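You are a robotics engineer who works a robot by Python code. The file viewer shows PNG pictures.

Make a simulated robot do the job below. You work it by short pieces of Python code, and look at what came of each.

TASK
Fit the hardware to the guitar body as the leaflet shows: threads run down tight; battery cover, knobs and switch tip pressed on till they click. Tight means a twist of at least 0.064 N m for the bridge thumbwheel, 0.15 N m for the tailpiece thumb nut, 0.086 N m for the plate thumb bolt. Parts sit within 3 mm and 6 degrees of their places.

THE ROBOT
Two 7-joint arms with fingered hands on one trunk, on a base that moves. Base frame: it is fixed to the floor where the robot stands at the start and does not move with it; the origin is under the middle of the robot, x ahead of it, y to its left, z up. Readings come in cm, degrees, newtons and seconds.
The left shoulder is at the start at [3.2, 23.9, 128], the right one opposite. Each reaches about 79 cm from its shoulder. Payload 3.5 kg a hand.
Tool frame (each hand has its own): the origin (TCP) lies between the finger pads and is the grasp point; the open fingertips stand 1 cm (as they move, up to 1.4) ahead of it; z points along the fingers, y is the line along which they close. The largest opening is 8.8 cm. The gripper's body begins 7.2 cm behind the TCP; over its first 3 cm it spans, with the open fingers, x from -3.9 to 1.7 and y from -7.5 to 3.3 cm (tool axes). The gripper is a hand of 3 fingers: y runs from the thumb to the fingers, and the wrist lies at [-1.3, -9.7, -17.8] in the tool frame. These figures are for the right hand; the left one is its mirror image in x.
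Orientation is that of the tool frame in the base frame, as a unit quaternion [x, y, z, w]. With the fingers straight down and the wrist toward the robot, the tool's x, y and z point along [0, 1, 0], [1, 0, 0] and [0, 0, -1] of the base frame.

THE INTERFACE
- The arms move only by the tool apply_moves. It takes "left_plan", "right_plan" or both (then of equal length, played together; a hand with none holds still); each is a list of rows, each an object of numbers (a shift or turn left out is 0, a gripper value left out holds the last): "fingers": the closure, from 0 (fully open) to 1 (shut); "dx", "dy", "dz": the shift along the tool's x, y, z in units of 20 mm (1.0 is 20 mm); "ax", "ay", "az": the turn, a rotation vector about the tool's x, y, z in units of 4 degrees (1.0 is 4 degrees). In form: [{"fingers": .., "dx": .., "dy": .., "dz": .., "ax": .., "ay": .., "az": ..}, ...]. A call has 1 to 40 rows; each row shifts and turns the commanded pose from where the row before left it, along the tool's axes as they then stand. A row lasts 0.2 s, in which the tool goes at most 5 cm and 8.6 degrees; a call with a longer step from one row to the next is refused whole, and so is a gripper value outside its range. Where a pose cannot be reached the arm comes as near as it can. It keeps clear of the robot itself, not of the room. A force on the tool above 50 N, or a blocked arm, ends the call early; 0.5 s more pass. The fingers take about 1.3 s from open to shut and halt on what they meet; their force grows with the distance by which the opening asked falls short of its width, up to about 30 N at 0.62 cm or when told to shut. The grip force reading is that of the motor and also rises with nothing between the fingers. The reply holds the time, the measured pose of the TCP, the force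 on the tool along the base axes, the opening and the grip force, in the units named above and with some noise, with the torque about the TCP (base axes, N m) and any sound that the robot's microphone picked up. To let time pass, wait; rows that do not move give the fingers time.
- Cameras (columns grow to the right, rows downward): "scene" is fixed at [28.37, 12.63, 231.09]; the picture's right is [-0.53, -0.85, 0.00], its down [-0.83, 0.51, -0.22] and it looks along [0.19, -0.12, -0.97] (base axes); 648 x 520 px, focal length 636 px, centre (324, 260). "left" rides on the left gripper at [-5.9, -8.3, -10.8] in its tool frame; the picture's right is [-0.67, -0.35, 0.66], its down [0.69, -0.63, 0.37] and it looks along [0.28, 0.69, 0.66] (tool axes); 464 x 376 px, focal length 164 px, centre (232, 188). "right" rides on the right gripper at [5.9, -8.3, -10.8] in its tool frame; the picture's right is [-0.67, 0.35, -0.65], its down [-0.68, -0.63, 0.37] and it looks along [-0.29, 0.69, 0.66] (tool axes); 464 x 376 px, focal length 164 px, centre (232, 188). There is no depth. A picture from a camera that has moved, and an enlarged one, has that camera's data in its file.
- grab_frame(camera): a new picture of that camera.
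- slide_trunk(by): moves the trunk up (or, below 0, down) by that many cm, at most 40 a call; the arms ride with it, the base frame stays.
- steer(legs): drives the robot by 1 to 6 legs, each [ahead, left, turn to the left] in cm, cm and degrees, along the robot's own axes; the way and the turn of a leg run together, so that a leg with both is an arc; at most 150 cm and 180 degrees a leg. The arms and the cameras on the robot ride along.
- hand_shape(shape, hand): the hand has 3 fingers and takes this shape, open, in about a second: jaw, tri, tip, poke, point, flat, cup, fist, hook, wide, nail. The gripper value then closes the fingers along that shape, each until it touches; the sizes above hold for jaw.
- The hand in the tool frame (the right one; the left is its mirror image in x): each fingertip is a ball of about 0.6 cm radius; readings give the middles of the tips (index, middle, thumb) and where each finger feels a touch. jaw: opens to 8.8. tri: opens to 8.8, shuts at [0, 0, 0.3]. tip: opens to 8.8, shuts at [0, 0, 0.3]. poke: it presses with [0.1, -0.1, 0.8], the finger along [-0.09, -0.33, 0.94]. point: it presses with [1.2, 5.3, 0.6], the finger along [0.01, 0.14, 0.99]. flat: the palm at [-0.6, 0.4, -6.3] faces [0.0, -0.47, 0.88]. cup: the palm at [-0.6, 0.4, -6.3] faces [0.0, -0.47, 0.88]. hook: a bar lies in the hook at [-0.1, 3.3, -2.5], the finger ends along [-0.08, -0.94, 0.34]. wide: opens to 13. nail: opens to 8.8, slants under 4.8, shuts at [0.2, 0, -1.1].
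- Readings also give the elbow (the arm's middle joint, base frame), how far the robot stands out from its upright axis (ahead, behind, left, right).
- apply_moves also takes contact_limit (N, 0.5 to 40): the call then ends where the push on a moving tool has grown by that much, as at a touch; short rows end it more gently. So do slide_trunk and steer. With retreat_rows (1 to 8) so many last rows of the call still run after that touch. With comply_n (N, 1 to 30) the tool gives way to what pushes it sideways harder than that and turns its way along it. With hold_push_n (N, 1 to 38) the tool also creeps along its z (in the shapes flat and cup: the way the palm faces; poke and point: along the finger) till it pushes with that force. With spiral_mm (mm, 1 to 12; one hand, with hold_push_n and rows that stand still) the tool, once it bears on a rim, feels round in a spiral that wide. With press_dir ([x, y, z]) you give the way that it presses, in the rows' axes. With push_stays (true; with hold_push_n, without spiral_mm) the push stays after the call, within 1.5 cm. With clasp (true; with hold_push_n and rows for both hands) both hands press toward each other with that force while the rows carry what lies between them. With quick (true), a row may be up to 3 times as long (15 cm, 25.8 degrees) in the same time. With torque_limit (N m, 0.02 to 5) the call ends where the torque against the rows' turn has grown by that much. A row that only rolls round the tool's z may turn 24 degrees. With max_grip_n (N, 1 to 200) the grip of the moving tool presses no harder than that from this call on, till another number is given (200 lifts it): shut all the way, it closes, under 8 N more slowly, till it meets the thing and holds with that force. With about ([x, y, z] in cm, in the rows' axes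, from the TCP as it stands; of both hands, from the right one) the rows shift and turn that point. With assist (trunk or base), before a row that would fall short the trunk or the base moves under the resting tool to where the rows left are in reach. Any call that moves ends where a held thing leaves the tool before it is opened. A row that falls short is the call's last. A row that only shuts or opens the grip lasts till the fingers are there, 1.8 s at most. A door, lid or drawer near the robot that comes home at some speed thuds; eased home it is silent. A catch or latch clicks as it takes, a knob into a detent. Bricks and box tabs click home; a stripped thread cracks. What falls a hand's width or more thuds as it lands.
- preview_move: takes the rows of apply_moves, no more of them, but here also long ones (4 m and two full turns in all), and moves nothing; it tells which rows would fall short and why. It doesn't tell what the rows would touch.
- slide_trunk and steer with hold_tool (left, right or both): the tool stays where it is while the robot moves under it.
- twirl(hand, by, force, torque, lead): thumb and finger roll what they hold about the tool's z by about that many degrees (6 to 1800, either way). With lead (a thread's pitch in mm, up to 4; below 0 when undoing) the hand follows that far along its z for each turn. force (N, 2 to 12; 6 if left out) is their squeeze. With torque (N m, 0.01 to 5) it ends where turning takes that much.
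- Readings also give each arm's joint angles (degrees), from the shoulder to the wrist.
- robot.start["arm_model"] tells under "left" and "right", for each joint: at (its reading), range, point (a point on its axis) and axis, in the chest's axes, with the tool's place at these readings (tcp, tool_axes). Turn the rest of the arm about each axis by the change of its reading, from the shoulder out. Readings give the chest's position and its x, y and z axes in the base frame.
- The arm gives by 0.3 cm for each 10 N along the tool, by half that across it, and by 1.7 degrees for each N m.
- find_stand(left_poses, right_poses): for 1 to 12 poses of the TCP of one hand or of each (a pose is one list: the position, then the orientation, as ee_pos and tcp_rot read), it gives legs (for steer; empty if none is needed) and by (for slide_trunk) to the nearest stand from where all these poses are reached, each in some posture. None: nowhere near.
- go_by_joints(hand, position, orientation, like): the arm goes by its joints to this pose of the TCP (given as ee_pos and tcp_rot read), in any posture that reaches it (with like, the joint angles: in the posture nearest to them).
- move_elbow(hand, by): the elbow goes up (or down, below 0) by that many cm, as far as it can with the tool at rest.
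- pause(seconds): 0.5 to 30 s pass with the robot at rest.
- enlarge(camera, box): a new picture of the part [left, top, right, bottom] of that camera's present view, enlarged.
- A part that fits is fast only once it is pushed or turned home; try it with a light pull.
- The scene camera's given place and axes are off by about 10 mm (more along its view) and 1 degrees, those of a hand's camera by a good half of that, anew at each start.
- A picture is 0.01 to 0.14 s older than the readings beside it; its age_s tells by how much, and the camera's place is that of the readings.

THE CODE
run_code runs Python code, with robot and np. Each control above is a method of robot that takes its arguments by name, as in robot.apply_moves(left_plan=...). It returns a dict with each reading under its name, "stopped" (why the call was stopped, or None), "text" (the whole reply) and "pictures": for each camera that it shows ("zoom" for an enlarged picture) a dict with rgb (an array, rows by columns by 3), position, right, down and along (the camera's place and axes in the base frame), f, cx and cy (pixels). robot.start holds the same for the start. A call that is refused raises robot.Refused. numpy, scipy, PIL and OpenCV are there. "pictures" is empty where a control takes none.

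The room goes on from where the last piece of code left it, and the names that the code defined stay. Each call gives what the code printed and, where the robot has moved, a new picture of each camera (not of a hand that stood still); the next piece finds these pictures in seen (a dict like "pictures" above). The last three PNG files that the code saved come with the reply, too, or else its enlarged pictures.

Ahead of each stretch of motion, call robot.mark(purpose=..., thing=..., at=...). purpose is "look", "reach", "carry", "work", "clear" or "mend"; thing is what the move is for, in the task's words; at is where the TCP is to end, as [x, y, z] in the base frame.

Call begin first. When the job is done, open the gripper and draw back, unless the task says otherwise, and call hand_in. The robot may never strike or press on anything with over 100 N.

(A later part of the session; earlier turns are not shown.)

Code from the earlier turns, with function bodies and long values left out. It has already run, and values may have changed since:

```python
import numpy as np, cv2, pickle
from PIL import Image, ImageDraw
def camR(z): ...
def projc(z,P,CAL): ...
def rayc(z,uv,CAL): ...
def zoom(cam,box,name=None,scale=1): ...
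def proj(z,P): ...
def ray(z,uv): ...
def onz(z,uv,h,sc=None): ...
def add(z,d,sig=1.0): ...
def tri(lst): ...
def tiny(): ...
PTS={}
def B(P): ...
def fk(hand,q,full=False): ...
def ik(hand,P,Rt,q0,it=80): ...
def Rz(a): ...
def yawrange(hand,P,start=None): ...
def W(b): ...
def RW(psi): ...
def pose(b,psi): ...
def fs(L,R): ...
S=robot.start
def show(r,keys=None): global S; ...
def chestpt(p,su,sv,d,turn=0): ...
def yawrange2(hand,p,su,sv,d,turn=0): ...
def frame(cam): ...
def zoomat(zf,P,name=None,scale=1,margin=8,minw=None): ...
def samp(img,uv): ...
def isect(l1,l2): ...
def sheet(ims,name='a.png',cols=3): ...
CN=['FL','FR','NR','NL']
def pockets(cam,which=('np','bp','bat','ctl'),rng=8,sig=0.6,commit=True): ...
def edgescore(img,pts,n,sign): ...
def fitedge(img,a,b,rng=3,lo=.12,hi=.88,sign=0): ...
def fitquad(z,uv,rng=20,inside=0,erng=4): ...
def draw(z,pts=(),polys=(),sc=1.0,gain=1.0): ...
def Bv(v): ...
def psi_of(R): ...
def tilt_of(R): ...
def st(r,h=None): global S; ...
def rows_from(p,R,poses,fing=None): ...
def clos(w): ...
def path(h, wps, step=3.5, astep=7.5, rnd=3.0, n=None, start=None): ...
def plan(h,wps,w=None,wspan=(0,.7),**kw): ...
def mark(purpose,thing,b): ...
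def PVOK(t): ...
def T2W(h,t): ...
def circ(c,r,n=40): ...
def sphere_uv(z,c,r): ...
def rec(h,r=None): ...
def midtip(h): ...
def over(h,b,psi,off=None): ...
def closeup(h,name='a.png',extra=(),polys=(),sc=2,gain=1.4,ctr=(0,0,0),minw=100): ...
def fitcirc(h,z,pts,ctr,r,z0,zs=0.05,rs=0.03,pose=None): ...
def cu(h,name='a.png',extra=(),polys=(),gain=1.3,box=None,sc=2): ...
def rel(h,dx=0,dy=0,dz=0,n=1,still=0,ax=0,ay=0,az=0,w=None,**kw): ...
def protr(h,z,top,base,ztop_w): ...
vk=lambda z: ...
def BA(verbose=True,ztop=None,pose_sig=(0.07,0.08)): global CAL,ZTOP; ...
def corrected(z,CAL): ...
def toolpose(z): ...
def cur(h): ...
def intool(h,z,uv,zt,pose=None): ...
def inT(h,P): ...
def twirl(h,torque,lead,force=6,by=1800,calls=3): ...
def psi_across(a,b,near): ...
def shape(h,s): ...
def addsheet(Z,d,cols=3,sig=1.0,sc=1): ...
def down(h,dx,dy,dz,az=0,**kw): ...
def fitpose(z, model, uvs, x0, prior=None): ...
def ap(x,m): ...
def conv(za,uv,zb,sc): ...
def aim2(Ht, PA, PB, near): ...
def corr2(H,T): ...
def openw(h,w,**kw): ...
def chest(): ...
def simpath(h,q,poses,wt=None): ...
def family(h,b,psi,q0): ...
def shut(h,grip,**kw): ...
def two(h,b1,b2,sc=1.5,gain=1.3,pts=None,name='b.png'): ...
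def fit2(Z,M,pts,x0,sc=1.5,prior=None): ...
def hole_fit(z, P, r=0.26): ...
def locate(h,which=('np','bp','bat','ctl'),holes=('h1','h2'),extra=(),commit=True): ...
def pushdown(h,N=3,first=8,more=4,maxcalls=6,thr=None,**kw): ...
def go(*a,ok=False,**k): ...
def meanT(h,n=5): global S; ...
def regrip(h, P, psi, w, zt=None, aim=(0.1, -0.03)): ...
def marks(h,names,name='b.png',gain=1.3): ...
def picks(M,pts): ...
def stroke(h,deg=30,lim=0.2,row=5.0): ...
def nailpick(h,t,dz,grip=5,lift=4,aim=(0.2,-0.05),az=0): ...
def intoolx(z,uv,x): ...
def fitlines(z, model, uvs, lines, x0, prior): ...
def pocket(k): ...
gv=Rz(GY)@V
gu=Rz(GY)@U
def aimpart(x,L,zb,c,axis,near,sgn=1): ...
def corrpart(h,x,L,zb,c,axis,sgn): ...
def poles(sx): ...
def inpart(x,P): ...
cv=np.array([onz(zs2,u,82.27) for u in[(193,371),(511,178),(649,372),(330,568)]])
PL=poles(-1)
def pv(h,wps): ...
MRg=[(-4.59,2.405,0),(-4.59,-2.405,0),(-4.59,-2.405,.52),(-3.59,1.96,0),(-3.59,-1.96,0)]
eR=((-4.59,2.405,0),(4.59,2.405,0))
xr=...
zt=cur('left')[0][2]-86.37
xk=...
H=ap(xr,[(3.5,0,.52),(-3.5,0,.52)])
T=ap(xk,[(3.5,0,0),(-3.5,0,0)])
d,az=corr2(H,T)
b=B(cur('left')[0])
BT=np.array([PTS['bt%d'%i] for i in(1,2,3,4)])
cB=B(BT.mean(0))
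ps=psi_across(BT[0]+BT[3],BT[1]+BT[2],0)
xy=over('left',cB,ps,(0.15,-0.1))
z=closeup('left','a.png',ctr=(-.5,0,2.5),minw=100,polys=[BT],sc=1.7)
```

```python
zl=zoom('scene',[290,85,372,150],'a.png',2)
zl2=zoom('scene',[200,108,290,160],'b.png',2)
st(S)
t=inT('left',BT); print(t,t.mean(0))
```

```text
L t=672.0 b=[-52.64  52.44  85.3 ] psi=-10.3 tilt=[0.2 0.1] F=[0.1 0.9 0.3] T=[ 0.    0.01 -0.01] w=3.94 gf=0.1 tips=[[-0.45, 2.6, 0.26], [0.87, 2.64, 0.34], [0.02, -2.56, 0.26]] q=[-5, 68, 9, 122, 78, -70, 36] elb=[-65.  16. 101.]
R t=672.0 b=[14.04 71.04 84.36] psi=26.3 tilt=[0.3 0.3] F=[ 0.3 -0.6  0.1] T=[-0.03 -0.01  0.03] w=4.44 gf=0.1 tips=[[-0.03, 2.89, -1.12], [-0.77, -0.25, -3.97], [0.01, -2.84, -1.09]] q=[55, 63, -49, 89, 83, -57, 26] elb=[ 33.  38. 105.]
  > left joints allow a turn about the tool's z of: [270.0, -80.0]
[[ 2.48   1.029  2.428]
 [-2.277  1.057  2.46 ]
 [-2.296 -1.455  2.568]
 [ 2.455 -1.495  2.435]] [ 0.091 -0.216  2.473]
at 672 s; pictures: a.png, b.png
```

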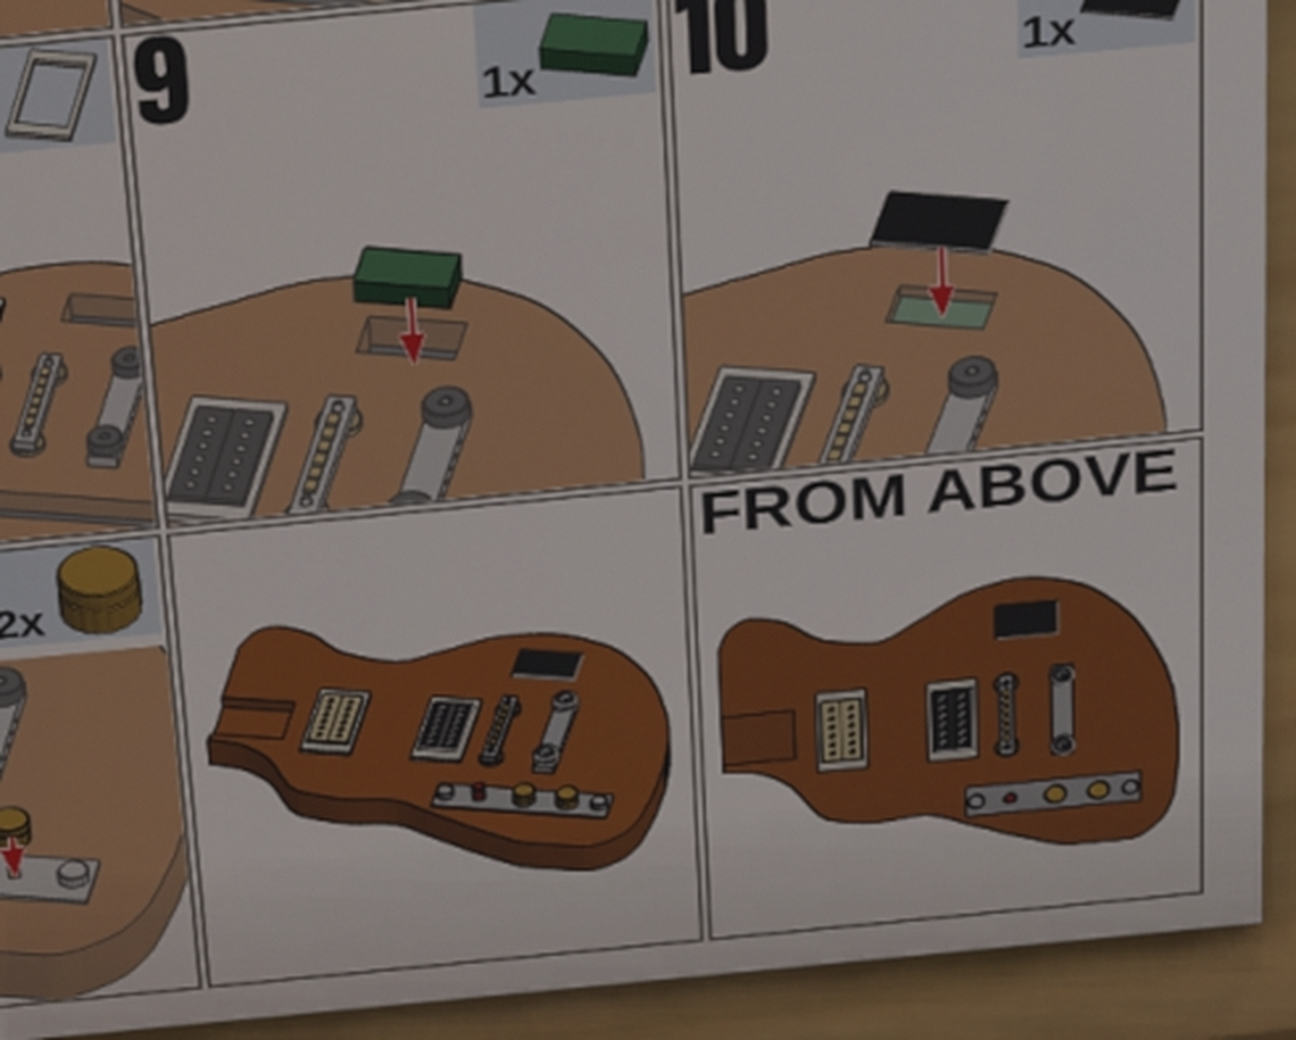

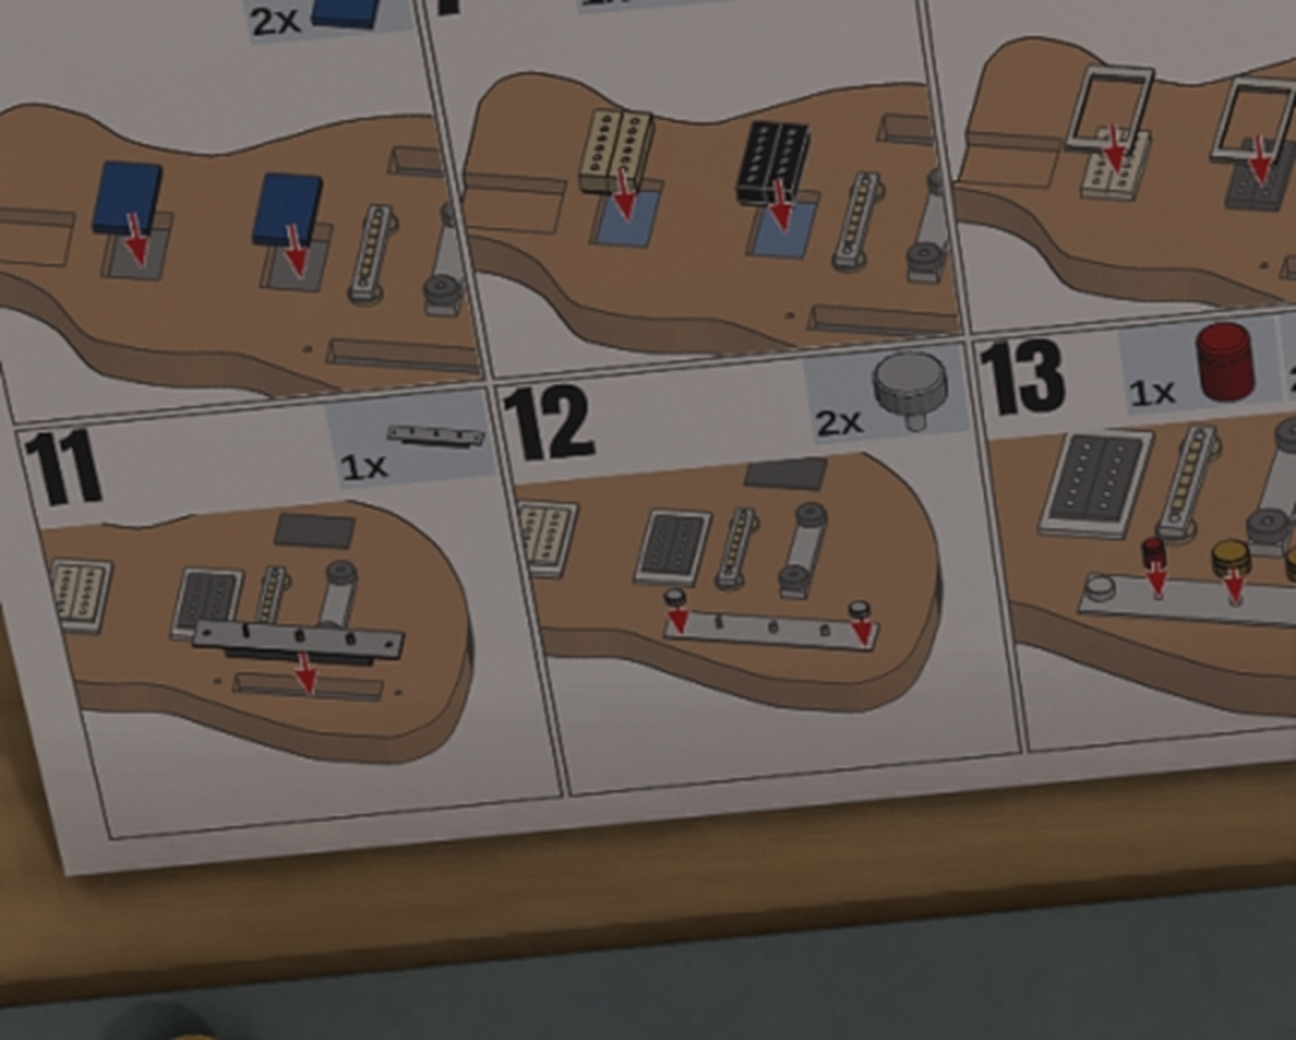

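```python
mark('reach','battery',(-52.7,52.25,82.8))
down('left',0,-0.24,2.5)
shut('left',12)
z=closeup('left','a.png',polys=[BT],sc=1.7,ctr=(0,0,0.3),minw=100)
```

```text
L t=673.2 b=[-52.7   52.33  82.74] psi=-10.2 tilt=[0.1 0.2] F=[-0.8  0.2  0.4] T=[-0.02  0.02  0.02] w=3.94 gf=0.0 tips=[[-0.45, 2.6, 0.26], [0.87, 2.64, 0.34], [0.02, -2.56, 0.26]] q=[-5, 65, 6, 121, 74, -67, 34] elb=[-65.  15. 100.]
  > left joints allow a turn about the tool's z of: [270.0, -80.0]
L t=674.9 b=[-52.69  52.32  82.75] psi=-10.2 tilt=[0.1 0.2] F=[0.1 0.8 0.5] T=[-0.02 -0.01  0.01] w=2.19 gf=12.2 tips=[[-0.49, 1.62, 0.35], [0.95, 1.61, 0.31], [-0.1, -1.79, 0.14]] q=[-5, 65, 6, 121, 74, -67, 34] elb=[-65.  15. 100.]
  > left_mean force: [0.1, -0.17, 0.19]
  > left_touch: [[-0.45, 1.24, 0.26], [0.95, 1.17, 0.26], [-0.02, -1.39, 0.14]]
  > right_mean force: [-0.1, -0.08, -0.19]
  > left joints allow a turn about the tool's z of: [270.0, -80.0]
at 675 s; pictures: scene, left, a.png
```

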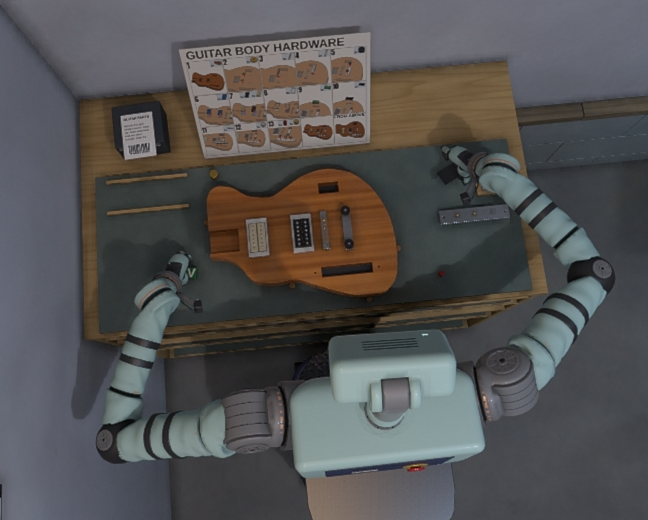

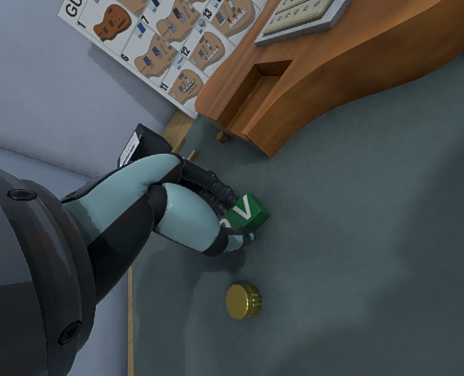

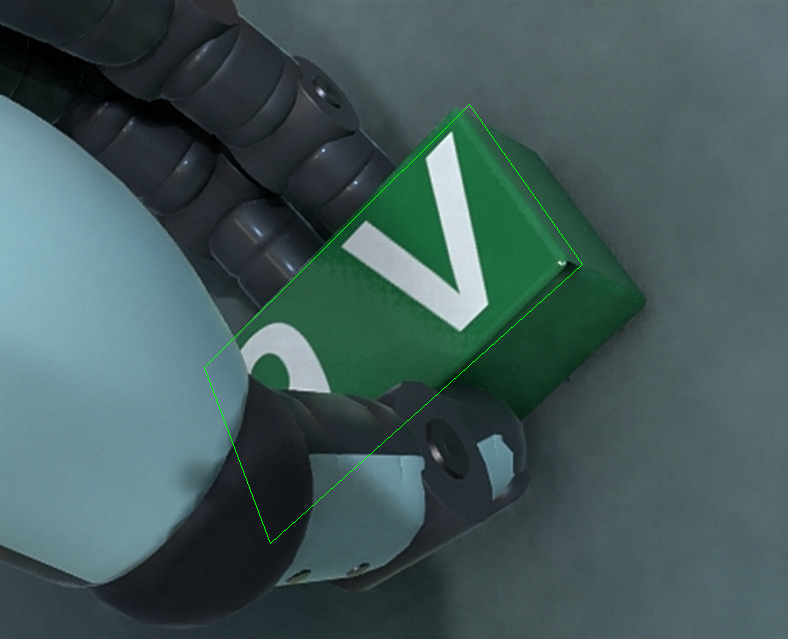

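```python
for dims in [(2.4,1.3,1.7),(2.38,1.28,1.55),(2.35,1.3,1.6)]:
    a,b_,hh=dims
    x=fitpose(z,[(a,b_,-hh),(a,-b_,-hh),(a,-b_,0),(a,b_,0)],[(460,103),(569,263),(648,302),(538,150)],[0,-0.08,1.39,0,0,0],[1,.06,.08,1,1,3])
print(inT('left',W((-52.7,52.3,81.36))))
c=pocket('bat'); print(B(c),[B(PTS['bat'+k]) for k in CN])
print(pv('left',[(-52.7,52.3,88,-10),(-48,54.5,92,-9),(-20,67.5,92,0),(-17,69.1,88.3,0)]))
```

```text
pose [-4.627  0.032  1.573 -0.209  0.347 -0.573] sd [0.017 0.035 0.049 0.387 0.462 0.352] res [-1.6 -1.3 -0.6  0.   1.7  1.7  0.4 -0.4]
pose [-4.65  -0.059  1.352  0.782 -0.136 -0.847] sd [0.017 0.036 0.05  0.401 0.49  0.356] res [ 0.4  0.4  0.1 -0.2 -0.1  0.3 -0.4 -0.5]
pose [-4.599 -0.008  1.45   0.803 -0.068 -0.856] sd [0.017 0.036 0.05  0.394 0.481 0.352] res [-0.4 -0.4 -0.2 -0.1  0.8  1.1 -0.2 -0.5]
[ 0.012 -0.028  1.389]
[-16.959  69.009  85.456] [array([-19.433,  70.397,  85.451]), array([-14.479,  70.373,  85.458]), array([-14.488,  67.623,  85.46 ]), array([-19.437,  67.643,  85.454])]
(-17, 69.1, 88.3, 0) 10 every row is in reach
None
at 675 s; pictures: scene
```

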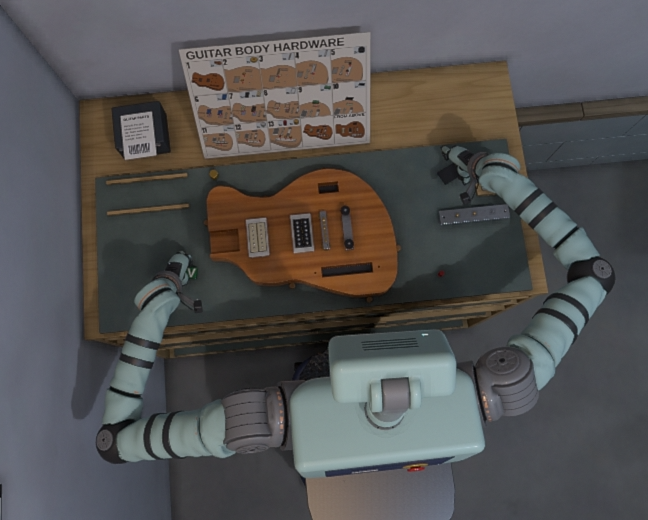

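```python
a,b_,hh=2.38,1.28,1.56
MB=[(-a,b_,-hh),(-a,-b_,-hh),(-a,-b_,0),(-a,b_,0)]
xb=fitpose(z,MB,[(460,103),(569,263),(648,302),(538,150)],[0,-0.08,1.39,0,0,0],[1,.06,.08,1,1,3])
c=pocket('bat')
m,ps=aimpart(xb,2.38,0,c,gu,0,-1); print(m,ps)
mark('carry','battery',(m[0],m[1],86.5))
go('left',[(-52.7,52.3,88,-10),(-48,54.5,92,-9),(m[0]-2.5,m[1]-1.2,92,ps),(m[0],m[1],87.8,ps)])
locate('left',which=('ctl','bat'))
box=lambda x,a,b_,hh: ([(a,b_,-hh),(-a,b_,-hh),(-a,-b_,-hh),(a,-b_,-hh)],[(a,b_,0),(-a,b_,0),(-a,-b_,0),(a,-b_,0)])
z=closeup('left','a.png',polys=[T2W('left',ap(xb,q)) for q in box(xb,a,b_,hh)]+[np.array([PTS['bat'+k] for k in CN])],sc=2.2,ctr=(0,0,1),minw=100)
```

```text
pose [ 0.117 -0.103  1.398  0.609 -0.151 -0.791] sd [0.018 0.038 0.05  0.393 0.481 0.341] res [ 0.4  0.4  0.  -0.1 -0.1  0.2 -0.4 -0.6]
[-16.84   69.111  86.854] -0.9622028377216907
L t=678.9 b=[-16.85  69.05  87.71] psi=-0.9 tilt=[-0.2  0. ] F=[ 0.7  0.2 -0.6] T=[ 0.01 -0.    0.  ] w=2.2 gf=11.4 tips=[[-0.49, 1.62, 0.35], [0.95, 1.61, 0.31], [0.0, -1.7, 0.21]] q=[66, 27, -48, 92, 62, -106, 94] elb=[-43.  45. 100.]
  > left_touch: [[-0.49, 1.28, 0.28], [0.88, 1.23, 0.32], [0.01, -1.36, 0.16]]
  > left joints allow a turn about the tool's z of: [120.0, -60.0]
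locate left 1 corr [-0.061  0.014  0.013 -0.003 -0.015  0.004] res {'batNR': 0.1}
at 679 s; pictures: scene, left, a.png
```

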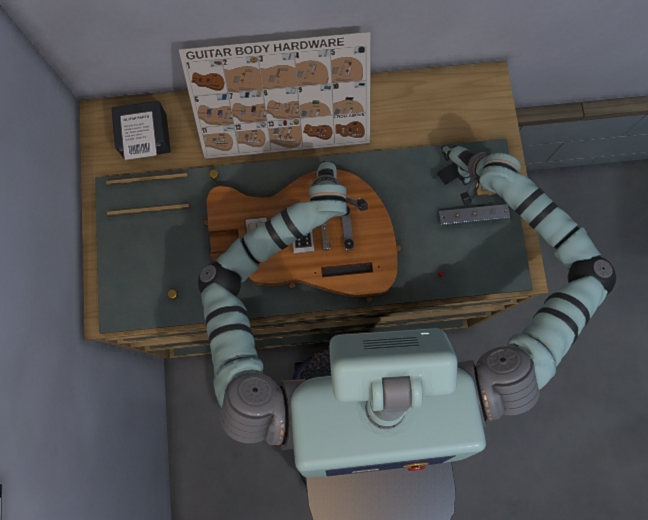

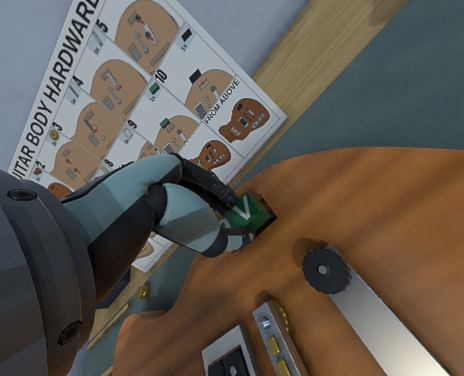

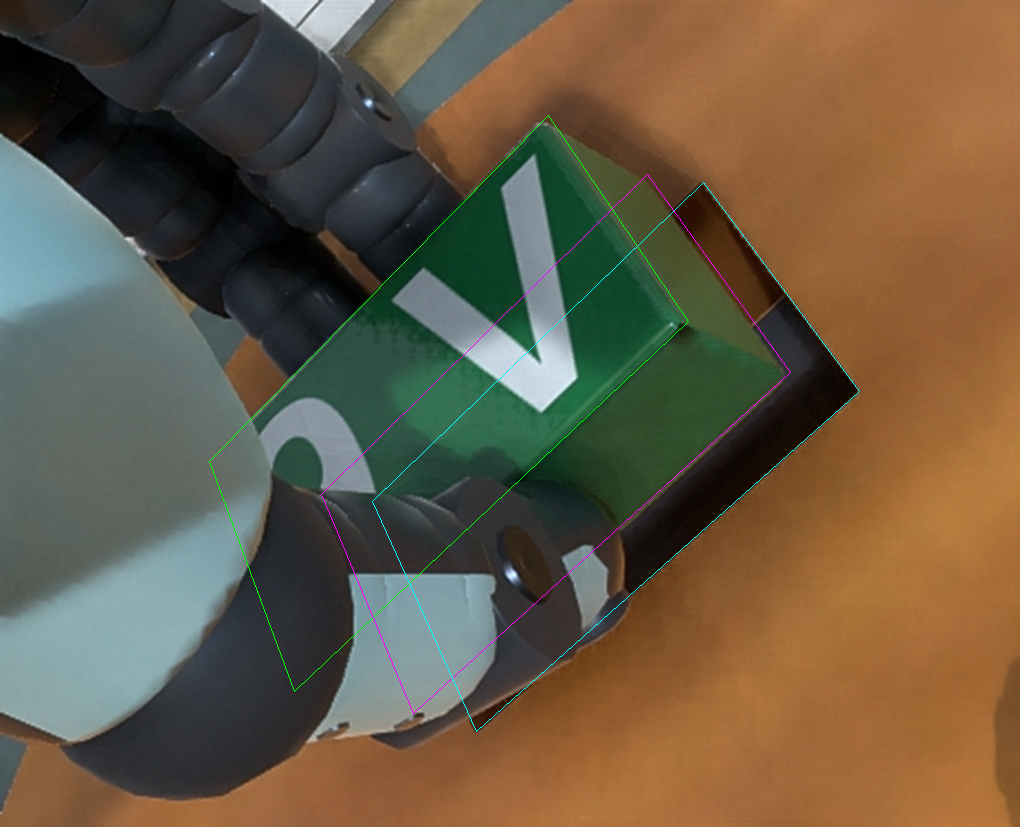

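```python
xb=fitpose(z,MB,[(544,116),(685,324),(787,375),(638,177)],xb,[.2,.06,.1,1.5,1.5,1.5])
d,az=corrpart('left',xb,2.38,0,c,gu,-1)
down('left',d[0],d[1],d[2]+0.05,az=az)
pushdown('left',3,first=5,more=3)
z=closeup('left','a.png',polys=[T2W('left',ap(xb,q)) for q in box(xb,a,b_,hh)]+[np.array([PTS['bat'+k] for k in CN])],sc=2.2,ctr=(0,0,1),minw=100)
```

```text
pose [ 0.166 -0.11   1.332 -0.057  0.641 -1.111] sd [0.019 0.04  0.054 0.414 0.518 0.334] res [-0.6  0.6  0.5 -0.2 -0.8 -0.1  1.  -0.3]
corr [-0.125  0.04   0.948] 0.4307211910543174
L t=679.6 b=[-16.73  69.1   86.77] psi=-1.4 tilt=[-0.4  0. ] F=[-0.3 -0.3  0.2] T=[ 0.    0.01 -0.03] w=2.2 gf=11.5 tips=[[-0.49, 1.62, 0.35], [0.95, 1.61, 0.31], [0.0, -1.7, 0.21]] q=[65, 26, -49, 92, 60, -105, 93] elb=[-43.  45.  99.]
  > left_touch: [[-0.53, 1.25, 0.31], [0.91, 1.18, 0.32], [-0.03, -1.37, 0.15]]
  > left joints allow a turn about the tool's z of: [120.0, -60.0]
L t=681.8 b=[-16.81  69.07  86.43] psi=-1.3 tilt=[-0.4  0.1] F=[ 1.4 -1.1  2.3] T=[ 0.01 -0.02 -0.01] w=2.21 gf=11.6 tips=[[-0.49, 1.62, 0.35], [0.95, 1.61, 0.31], [-0.01, -1.82, 0.2]] q=[65, 26, -49, 91, 60, -104, 93] elb=[-43.  45.  99.]
  > left_mean force: [-0.29, 0.23, 3.23]
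  > left_touch: [[-0.54, 1.29, 0.36], [0.95, 1.3, 0.4], [-0.09, -1.35, 0.15]]
  > right_mean force: [0.03, 0.05, 0.14]
  > left joints allow a turn about the tool's z of: [120.0, -80.0]
at 682 s; pictures: scene, left, a.png
```

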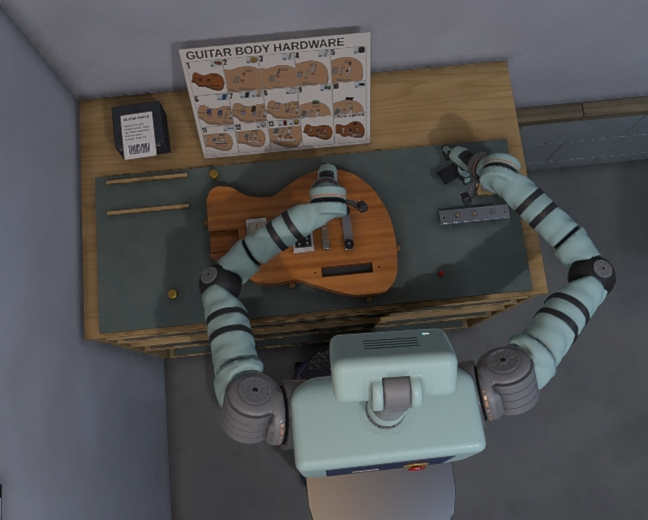

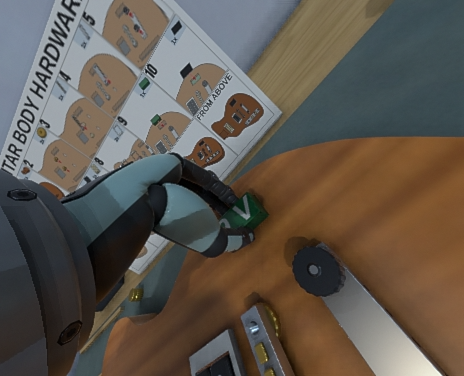

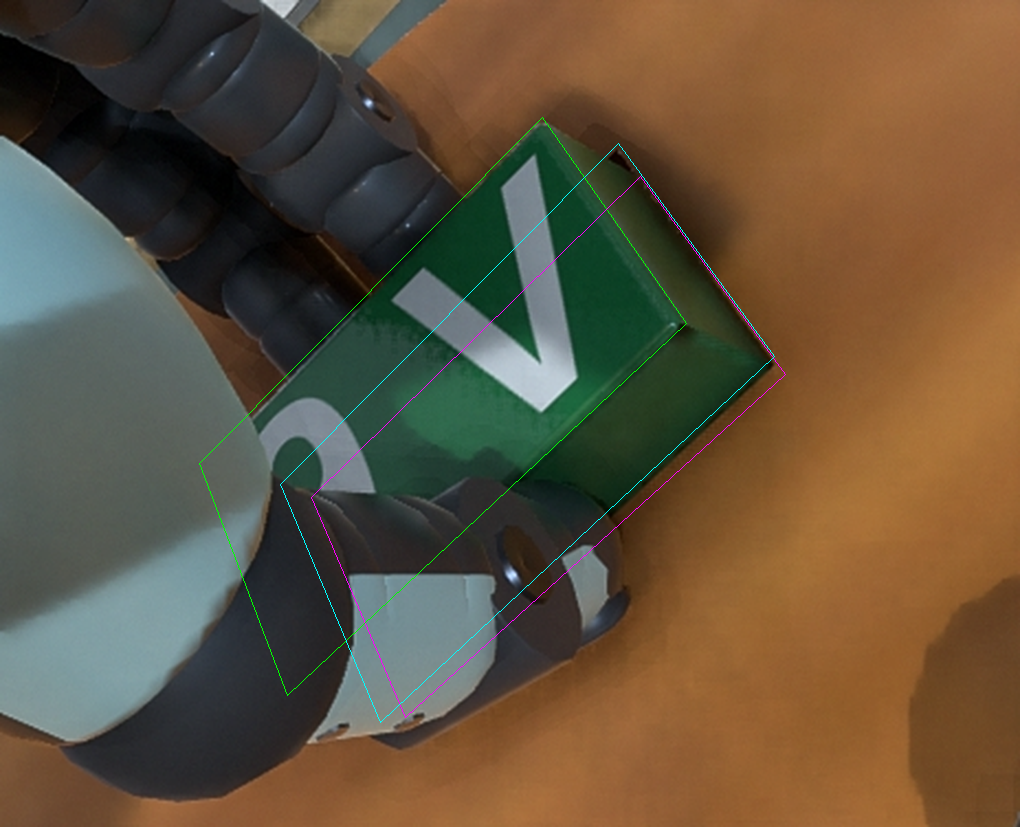

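```python
mark('clear','battery',(-16.8,69.07,89))
openw('left',3.3)
rel('left',dz=-2.5,n=2)
z=closeup('left','a.png',polys=[np.array([PTS['bat'+k] for k in CN])],sc=2.2,ctr=(0,0,3),minw=100,gain=1.8)
```

```text
L t=683.1 b=[-16.83  69.06  86.42] psi=-1.3 tilt=[-0.4  0.1] F=[ 0.1 -0.4  1.9] T=[ 0.04  0.02 -0.04] w=3.5 gf=0.1 tips=[[-0.55, 2.17, 0.32], [0.88, 2.22, 0.3], [0.02, -2.39, 0.18]] q=[65, 26, -49, 91, 60, -104, 93] elb=[-43.  45.  99.]
  > left_mean force: [-0.3, -0.07, 1.75]
  > left_touch: [[-0.87, 2.32, 0.99], [0.56, 2.09, 0.96], [-0.29, -2.66, 0.97]]
  > right_mean force: [0.02, 0.27, 0.1]
  > left joints allow a turn about the tool's z of: [120.0, -80.0]
L t=684.0 b=[-16.85  69.02  89.  ] psi=-1.3 tilt=[-0.3 -0. ] F=[-0.6 -0.4  1.1] T=[ 0.   -0.01  0.  ] w=3.4 gf=0.0 tips=[[-0.55, 2.17, 0.32], [1.04, 2.21, 0.26], [0.0, -2.2, 0.2]] q=[67, 27, -47, 93, 64, -108, 94] elb=[-43.  46. 100.]
  > left joints allow a turn about the tool's z of: [120.0, -50.0]
at 684 s; pictures: scene, left, a.png
```

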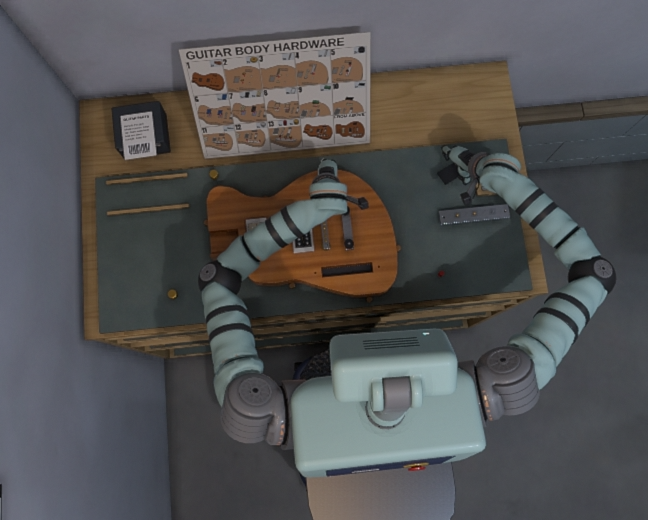

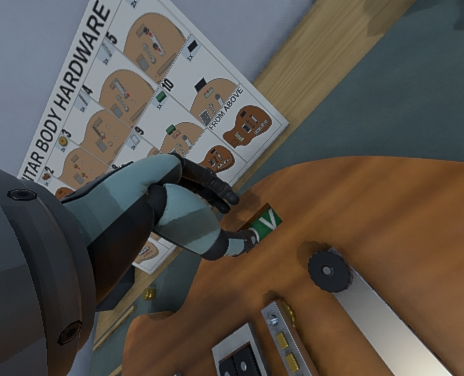

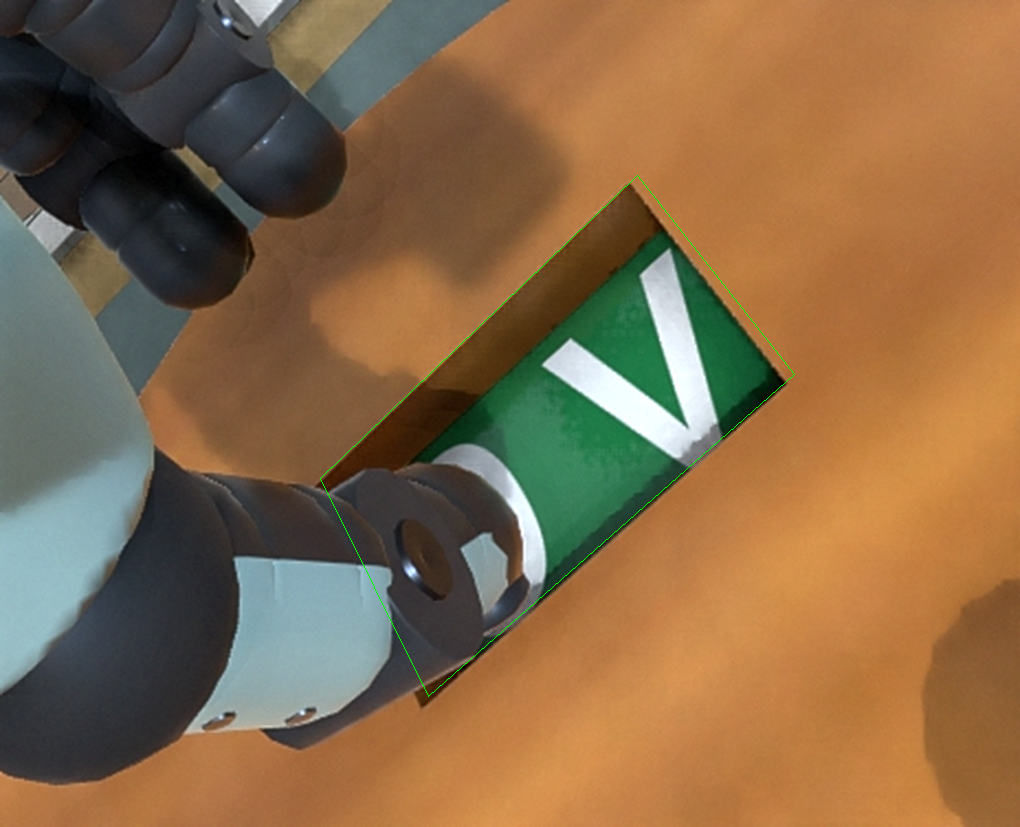

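```python
locate('left',which=('bat',),holes=(),extra=[('batFR',z,np.array((630,184))/2.2),('batNR',z,np.array((786,382))/2.2),('batNL',z,np.array((422,707))/2.2)],commit=False)
for uv in [(660,236),(540,345),(425,452)]:
    print([np.round(B(onz(z,uv,hz)),2) for hz in (84.4,84.6,84.8)])
zl=zoom('left',[130,50,260,155],'a.png',2.4)
zl=zoom('left',[60,185,170,290],'b.png',2.4)
print(B(PTS['knobF']),B(PTS['knobN']))
```

```text
locate left 5 corr [ 0.069 -0.074  0.022  0.027  0.023  0.009] res {'batFR': 0.5, 'batNR': 0.7, 'batNL': 0.5}
[array([-14.82,  70.35,  84.4 ]), array([-14.78,  70.22,  84.6 ]), array([-14.73,  70.09,  84.8 ])]
[array([-16.65,  70.39,  84.4 ]), array([-16.58,  70.26,  84.6 ]), array([-16.51,  70.14,  84.8 ])]
[array([-18.53,  70.41,  84.4 ]), array([-18.43,  70.28,  84.6 ]), array([-18.34,  70.16,  84.8 ])]
[-44.699  76.371  82.923] [-56.447  47.388  82.931]
at 684 s; pictures: a.png, b.png
```

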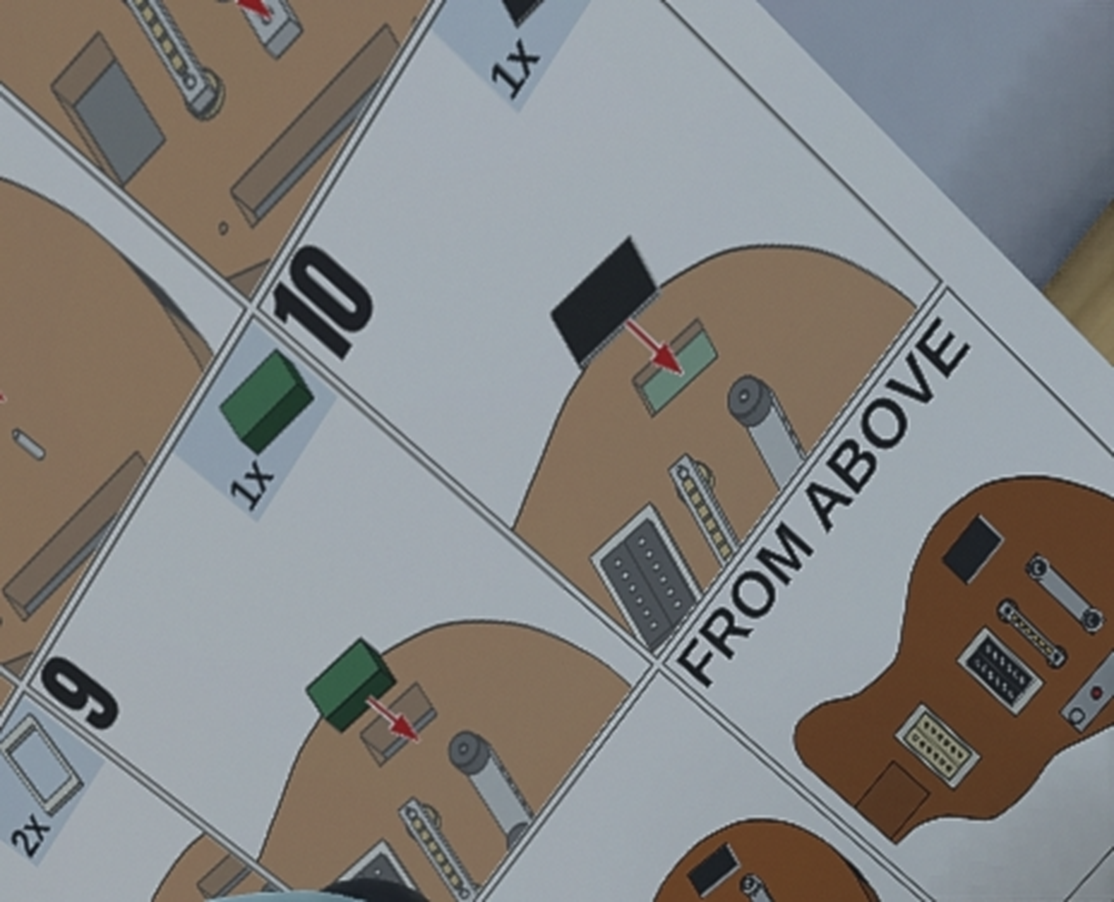

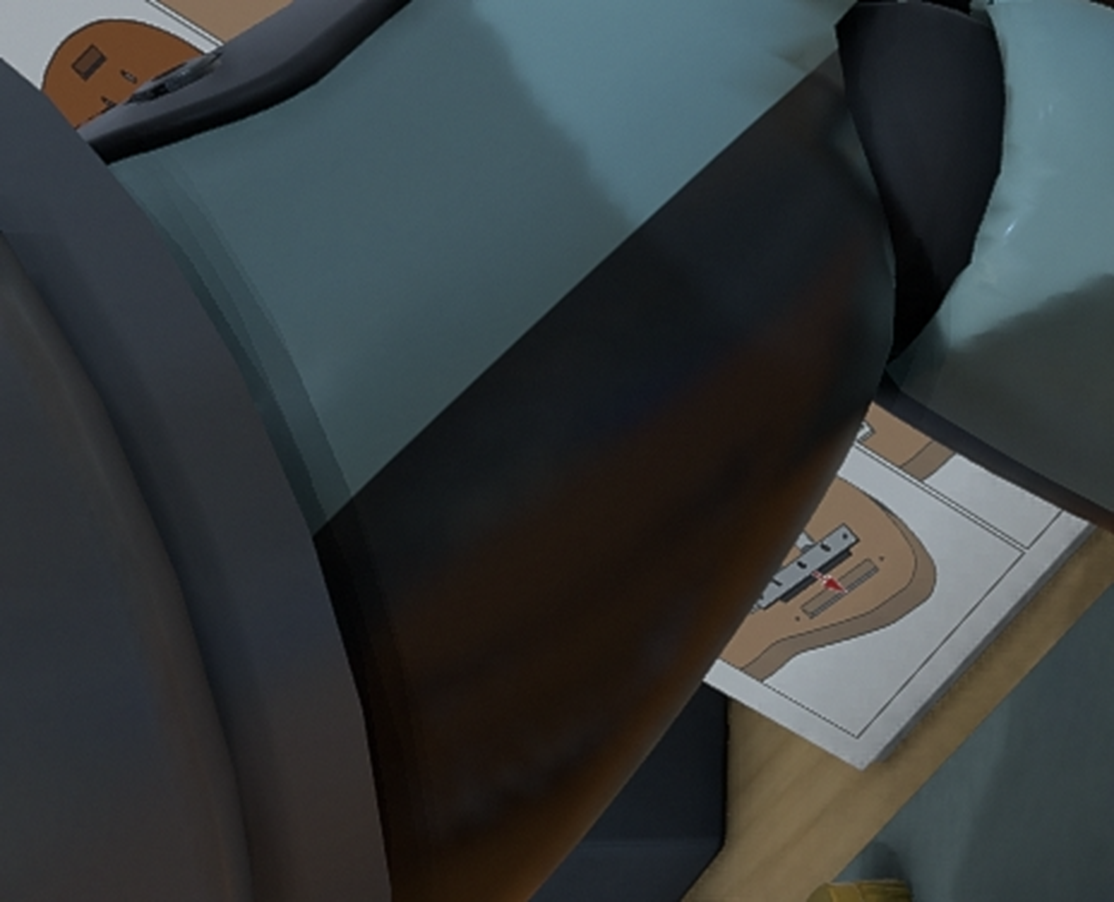

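```python
zk=zoom('scene',[170,140,278,226.7],None,2)
circ=lambda c,r,n=24: np.array([c+r*(np.cos(t)*gu+np.sin(t)*gv) for t in np.linspace(0,2*np.pi,n,endpoint=False)])
draw(zk,[],[proj(zk,circ(PTS['knobF'],1.1))],sc=2,gain=1.5).save('a.png')
kb=B(PTS['knobF'])
for ps in(-60,-75,-90,-105):
    pv('left',[(-18,68.5,92,-5),(-40,74,92,ps*.85),(kb[0],kb[1],90,ps),(kb[0],kb[1],82.6,ps)])
```

```text
(np.float64(-44.69921421606871), np.float64(76.37060389872377), 82.6, -60) 9 every row is in reach
(np.float64(-44.69921421606871), np.float64(76.37060389872377), 82.6, -75) 10 left hand would fall short: row 9, 10 (row 9: the arm is stretched; short by 3.4 cm and 0.0 degrees; the last pose is in reach with the trunk moved by -10.0 cm; with assist the robot looks for a place from which the rows are in reach)
(np.float64(-44.69921421606871), np.float64(76.37060389872377), 82.6, -90) 11 left hand would fall short: row 9, 10, 11 (row 9: the arm is stretched; short by 2.7 cm and 5.0 degrees; the last pose is in reach with the trunk moved by -15.0 cm; with assist the robot looks for a place from which the rows are in reach)
(np.float64(-44.69921421606871), np.float64(76.37060389872377), 82.6, -105) 12 left hand would fall short: row 9, 10, 11, 12 (row 9: the arm is stretched; short by 0.7 cm and 2.0 degrees; the last pose is in reach with the trunk moved by -20.0 cm; with assist the robot looks for a place from which the rows are in reach)
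at 684 s; pictures: scene, a.png
```

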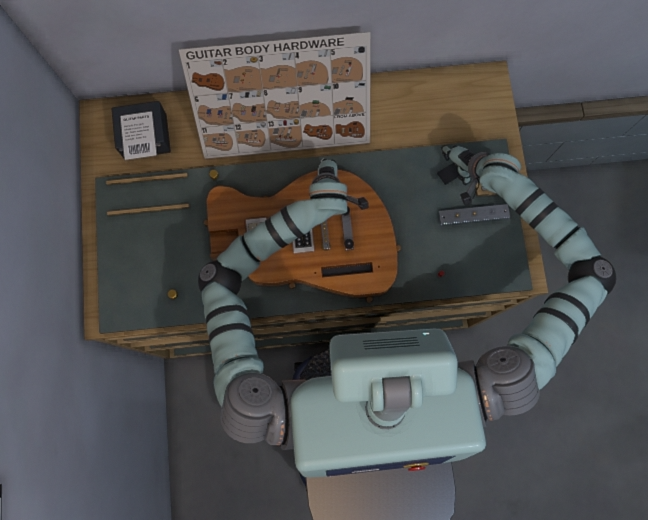

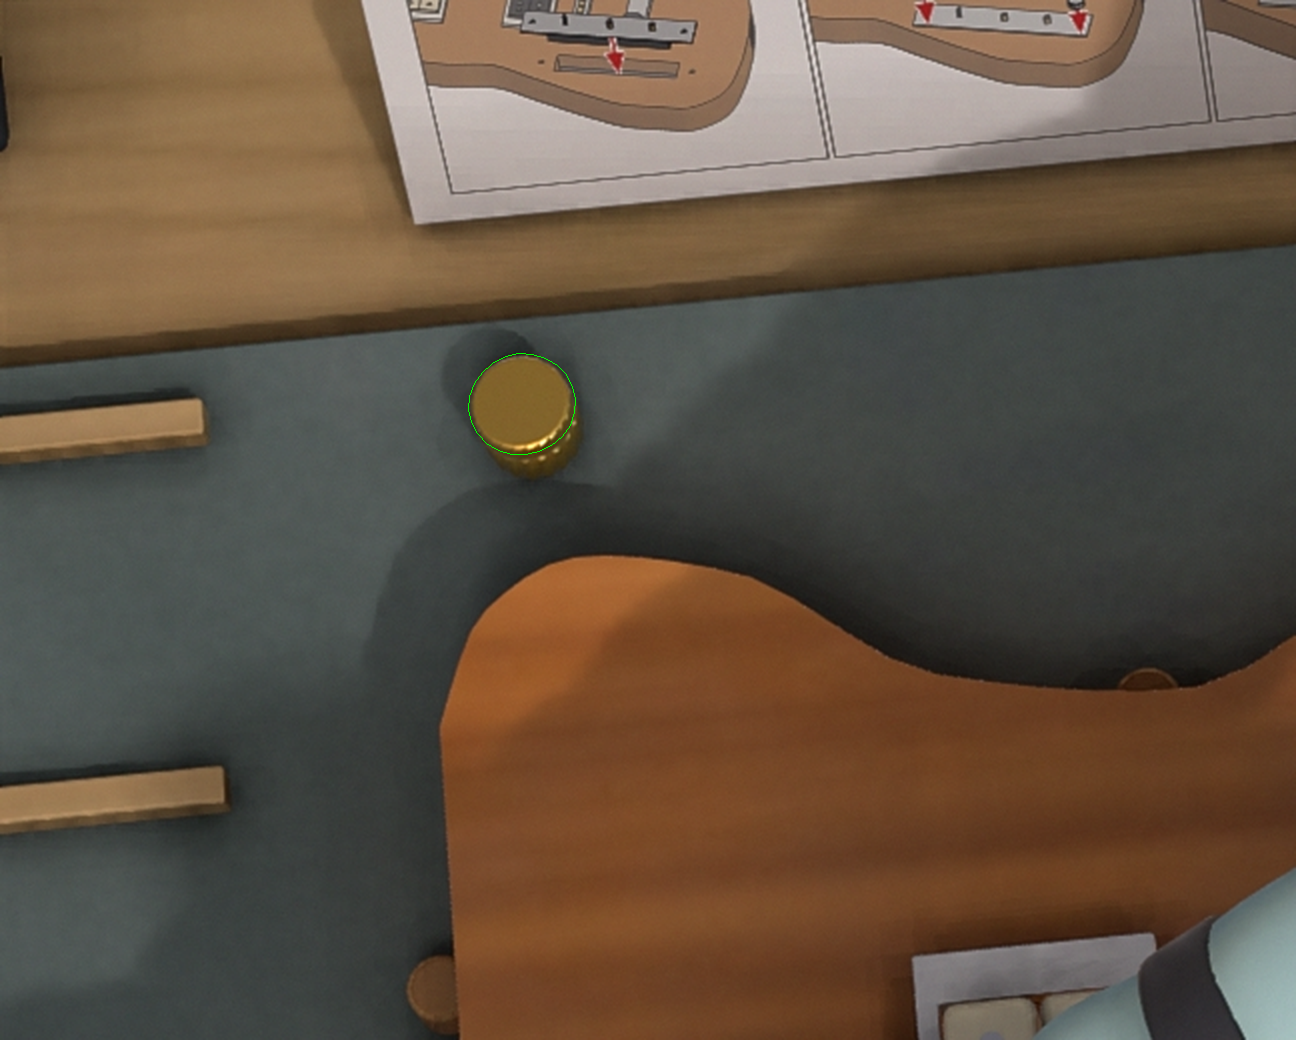

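```python
print([np.round(B(onz(zk,p,85.47)),1) for p in [(600,556),(540,570),(485,610),(450,690),(750,577)]])
mark('reach','knob',(kb[0],kb[1],85))
go('left',[(-18,68.5,92,-4),(-38,73.5,92,-38),(kb[0],kb[1],89.5,-45)])
shape('left','tri')
go('left',[(kb[0],kb[1],85.0,-45)],w=3.4,wspan=(0,.6),n=5)
zL=closeup('left','a.png',polys=[circ(PTS['knobF'],1.1)],sc=1.7,ctr=(0,0,1.5),minw=90)
zR=closeup('right','b.png',polys=[cv],sc=2.2,ctr=(0,0,1.5),minw=100,gain=2.2)
print(inT('right',cv),inT('right',cv).mean(0))
```

```text
[array([-43. ,  72. ,  85.5]), array([-44.2,  71.9,  85.5]), array([-45.4,  71.1,  85.5]), array([-46.2,  69.5,  85.5]), array([-40. ,  71.3,  85.5])]
L t=687.1 b=[-44.91  76.45  89.25] psi=-44.7 tilt=[ 0.1 -0.2] F=[-0.1 -0.5  0.4] T=[ 0.04 -0.   -0.02] w=3.51 gf=0.0 tips=[[-0.55, 2.17, 0.32], [0.95, 2.25, 0.31], [-0.05, -2.3, 0.12]] q=[60, 48, -23, 59, 103, -85, -13] elb=[-54.  41. 103.]
  > left joints allow a turn about the tool's z of: [20.0, -150.0]
L t=688.0 b=[-44.9   76.45  89.26] psi=-44.7 tilt=[ 0.1 -0.2] F=[-0.1 -0.   0. ] T=[-0.02  0.01 -0.01] w=8.42 gf=0.0 tips=[[-0.67, 4.81, 0.29], [0.75, 4.74, 0.23], [0.02, -4.99, 0.14]] q=[60, 48, -23, 59, 103, -85, -13] elb=[-54.  41. 103.]
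L t=689.5 b=[-44.43  76.45  84.98] psi=-45.1 tilt=[0.2 0.3] F=[-0.1 -0.5 -0.1] T=[-0.01  0.   -0.02] w=3.67 gf=5.5 tips=[[-0.76, 2.36, 0.31], [0.84, 2.38, 0.31], [0.05, -2.37, 0.19]] q=[57, 45, -23, 56, 100, -80, -19] elb=[-53.  41. 101.]
  > left joints allow a turn about the tool's z of: [20.0, -140.0]
[[ 3.29   1.795  2.011]
 [-2.631  1.765  2.055]
 [-2.617 -1.956  2.044]
 [ 3.32  -1.942  1.999]] [ 0.34  -0.085  2.027]
at 689 s; pictures: scene, left, a.png, b.png
```

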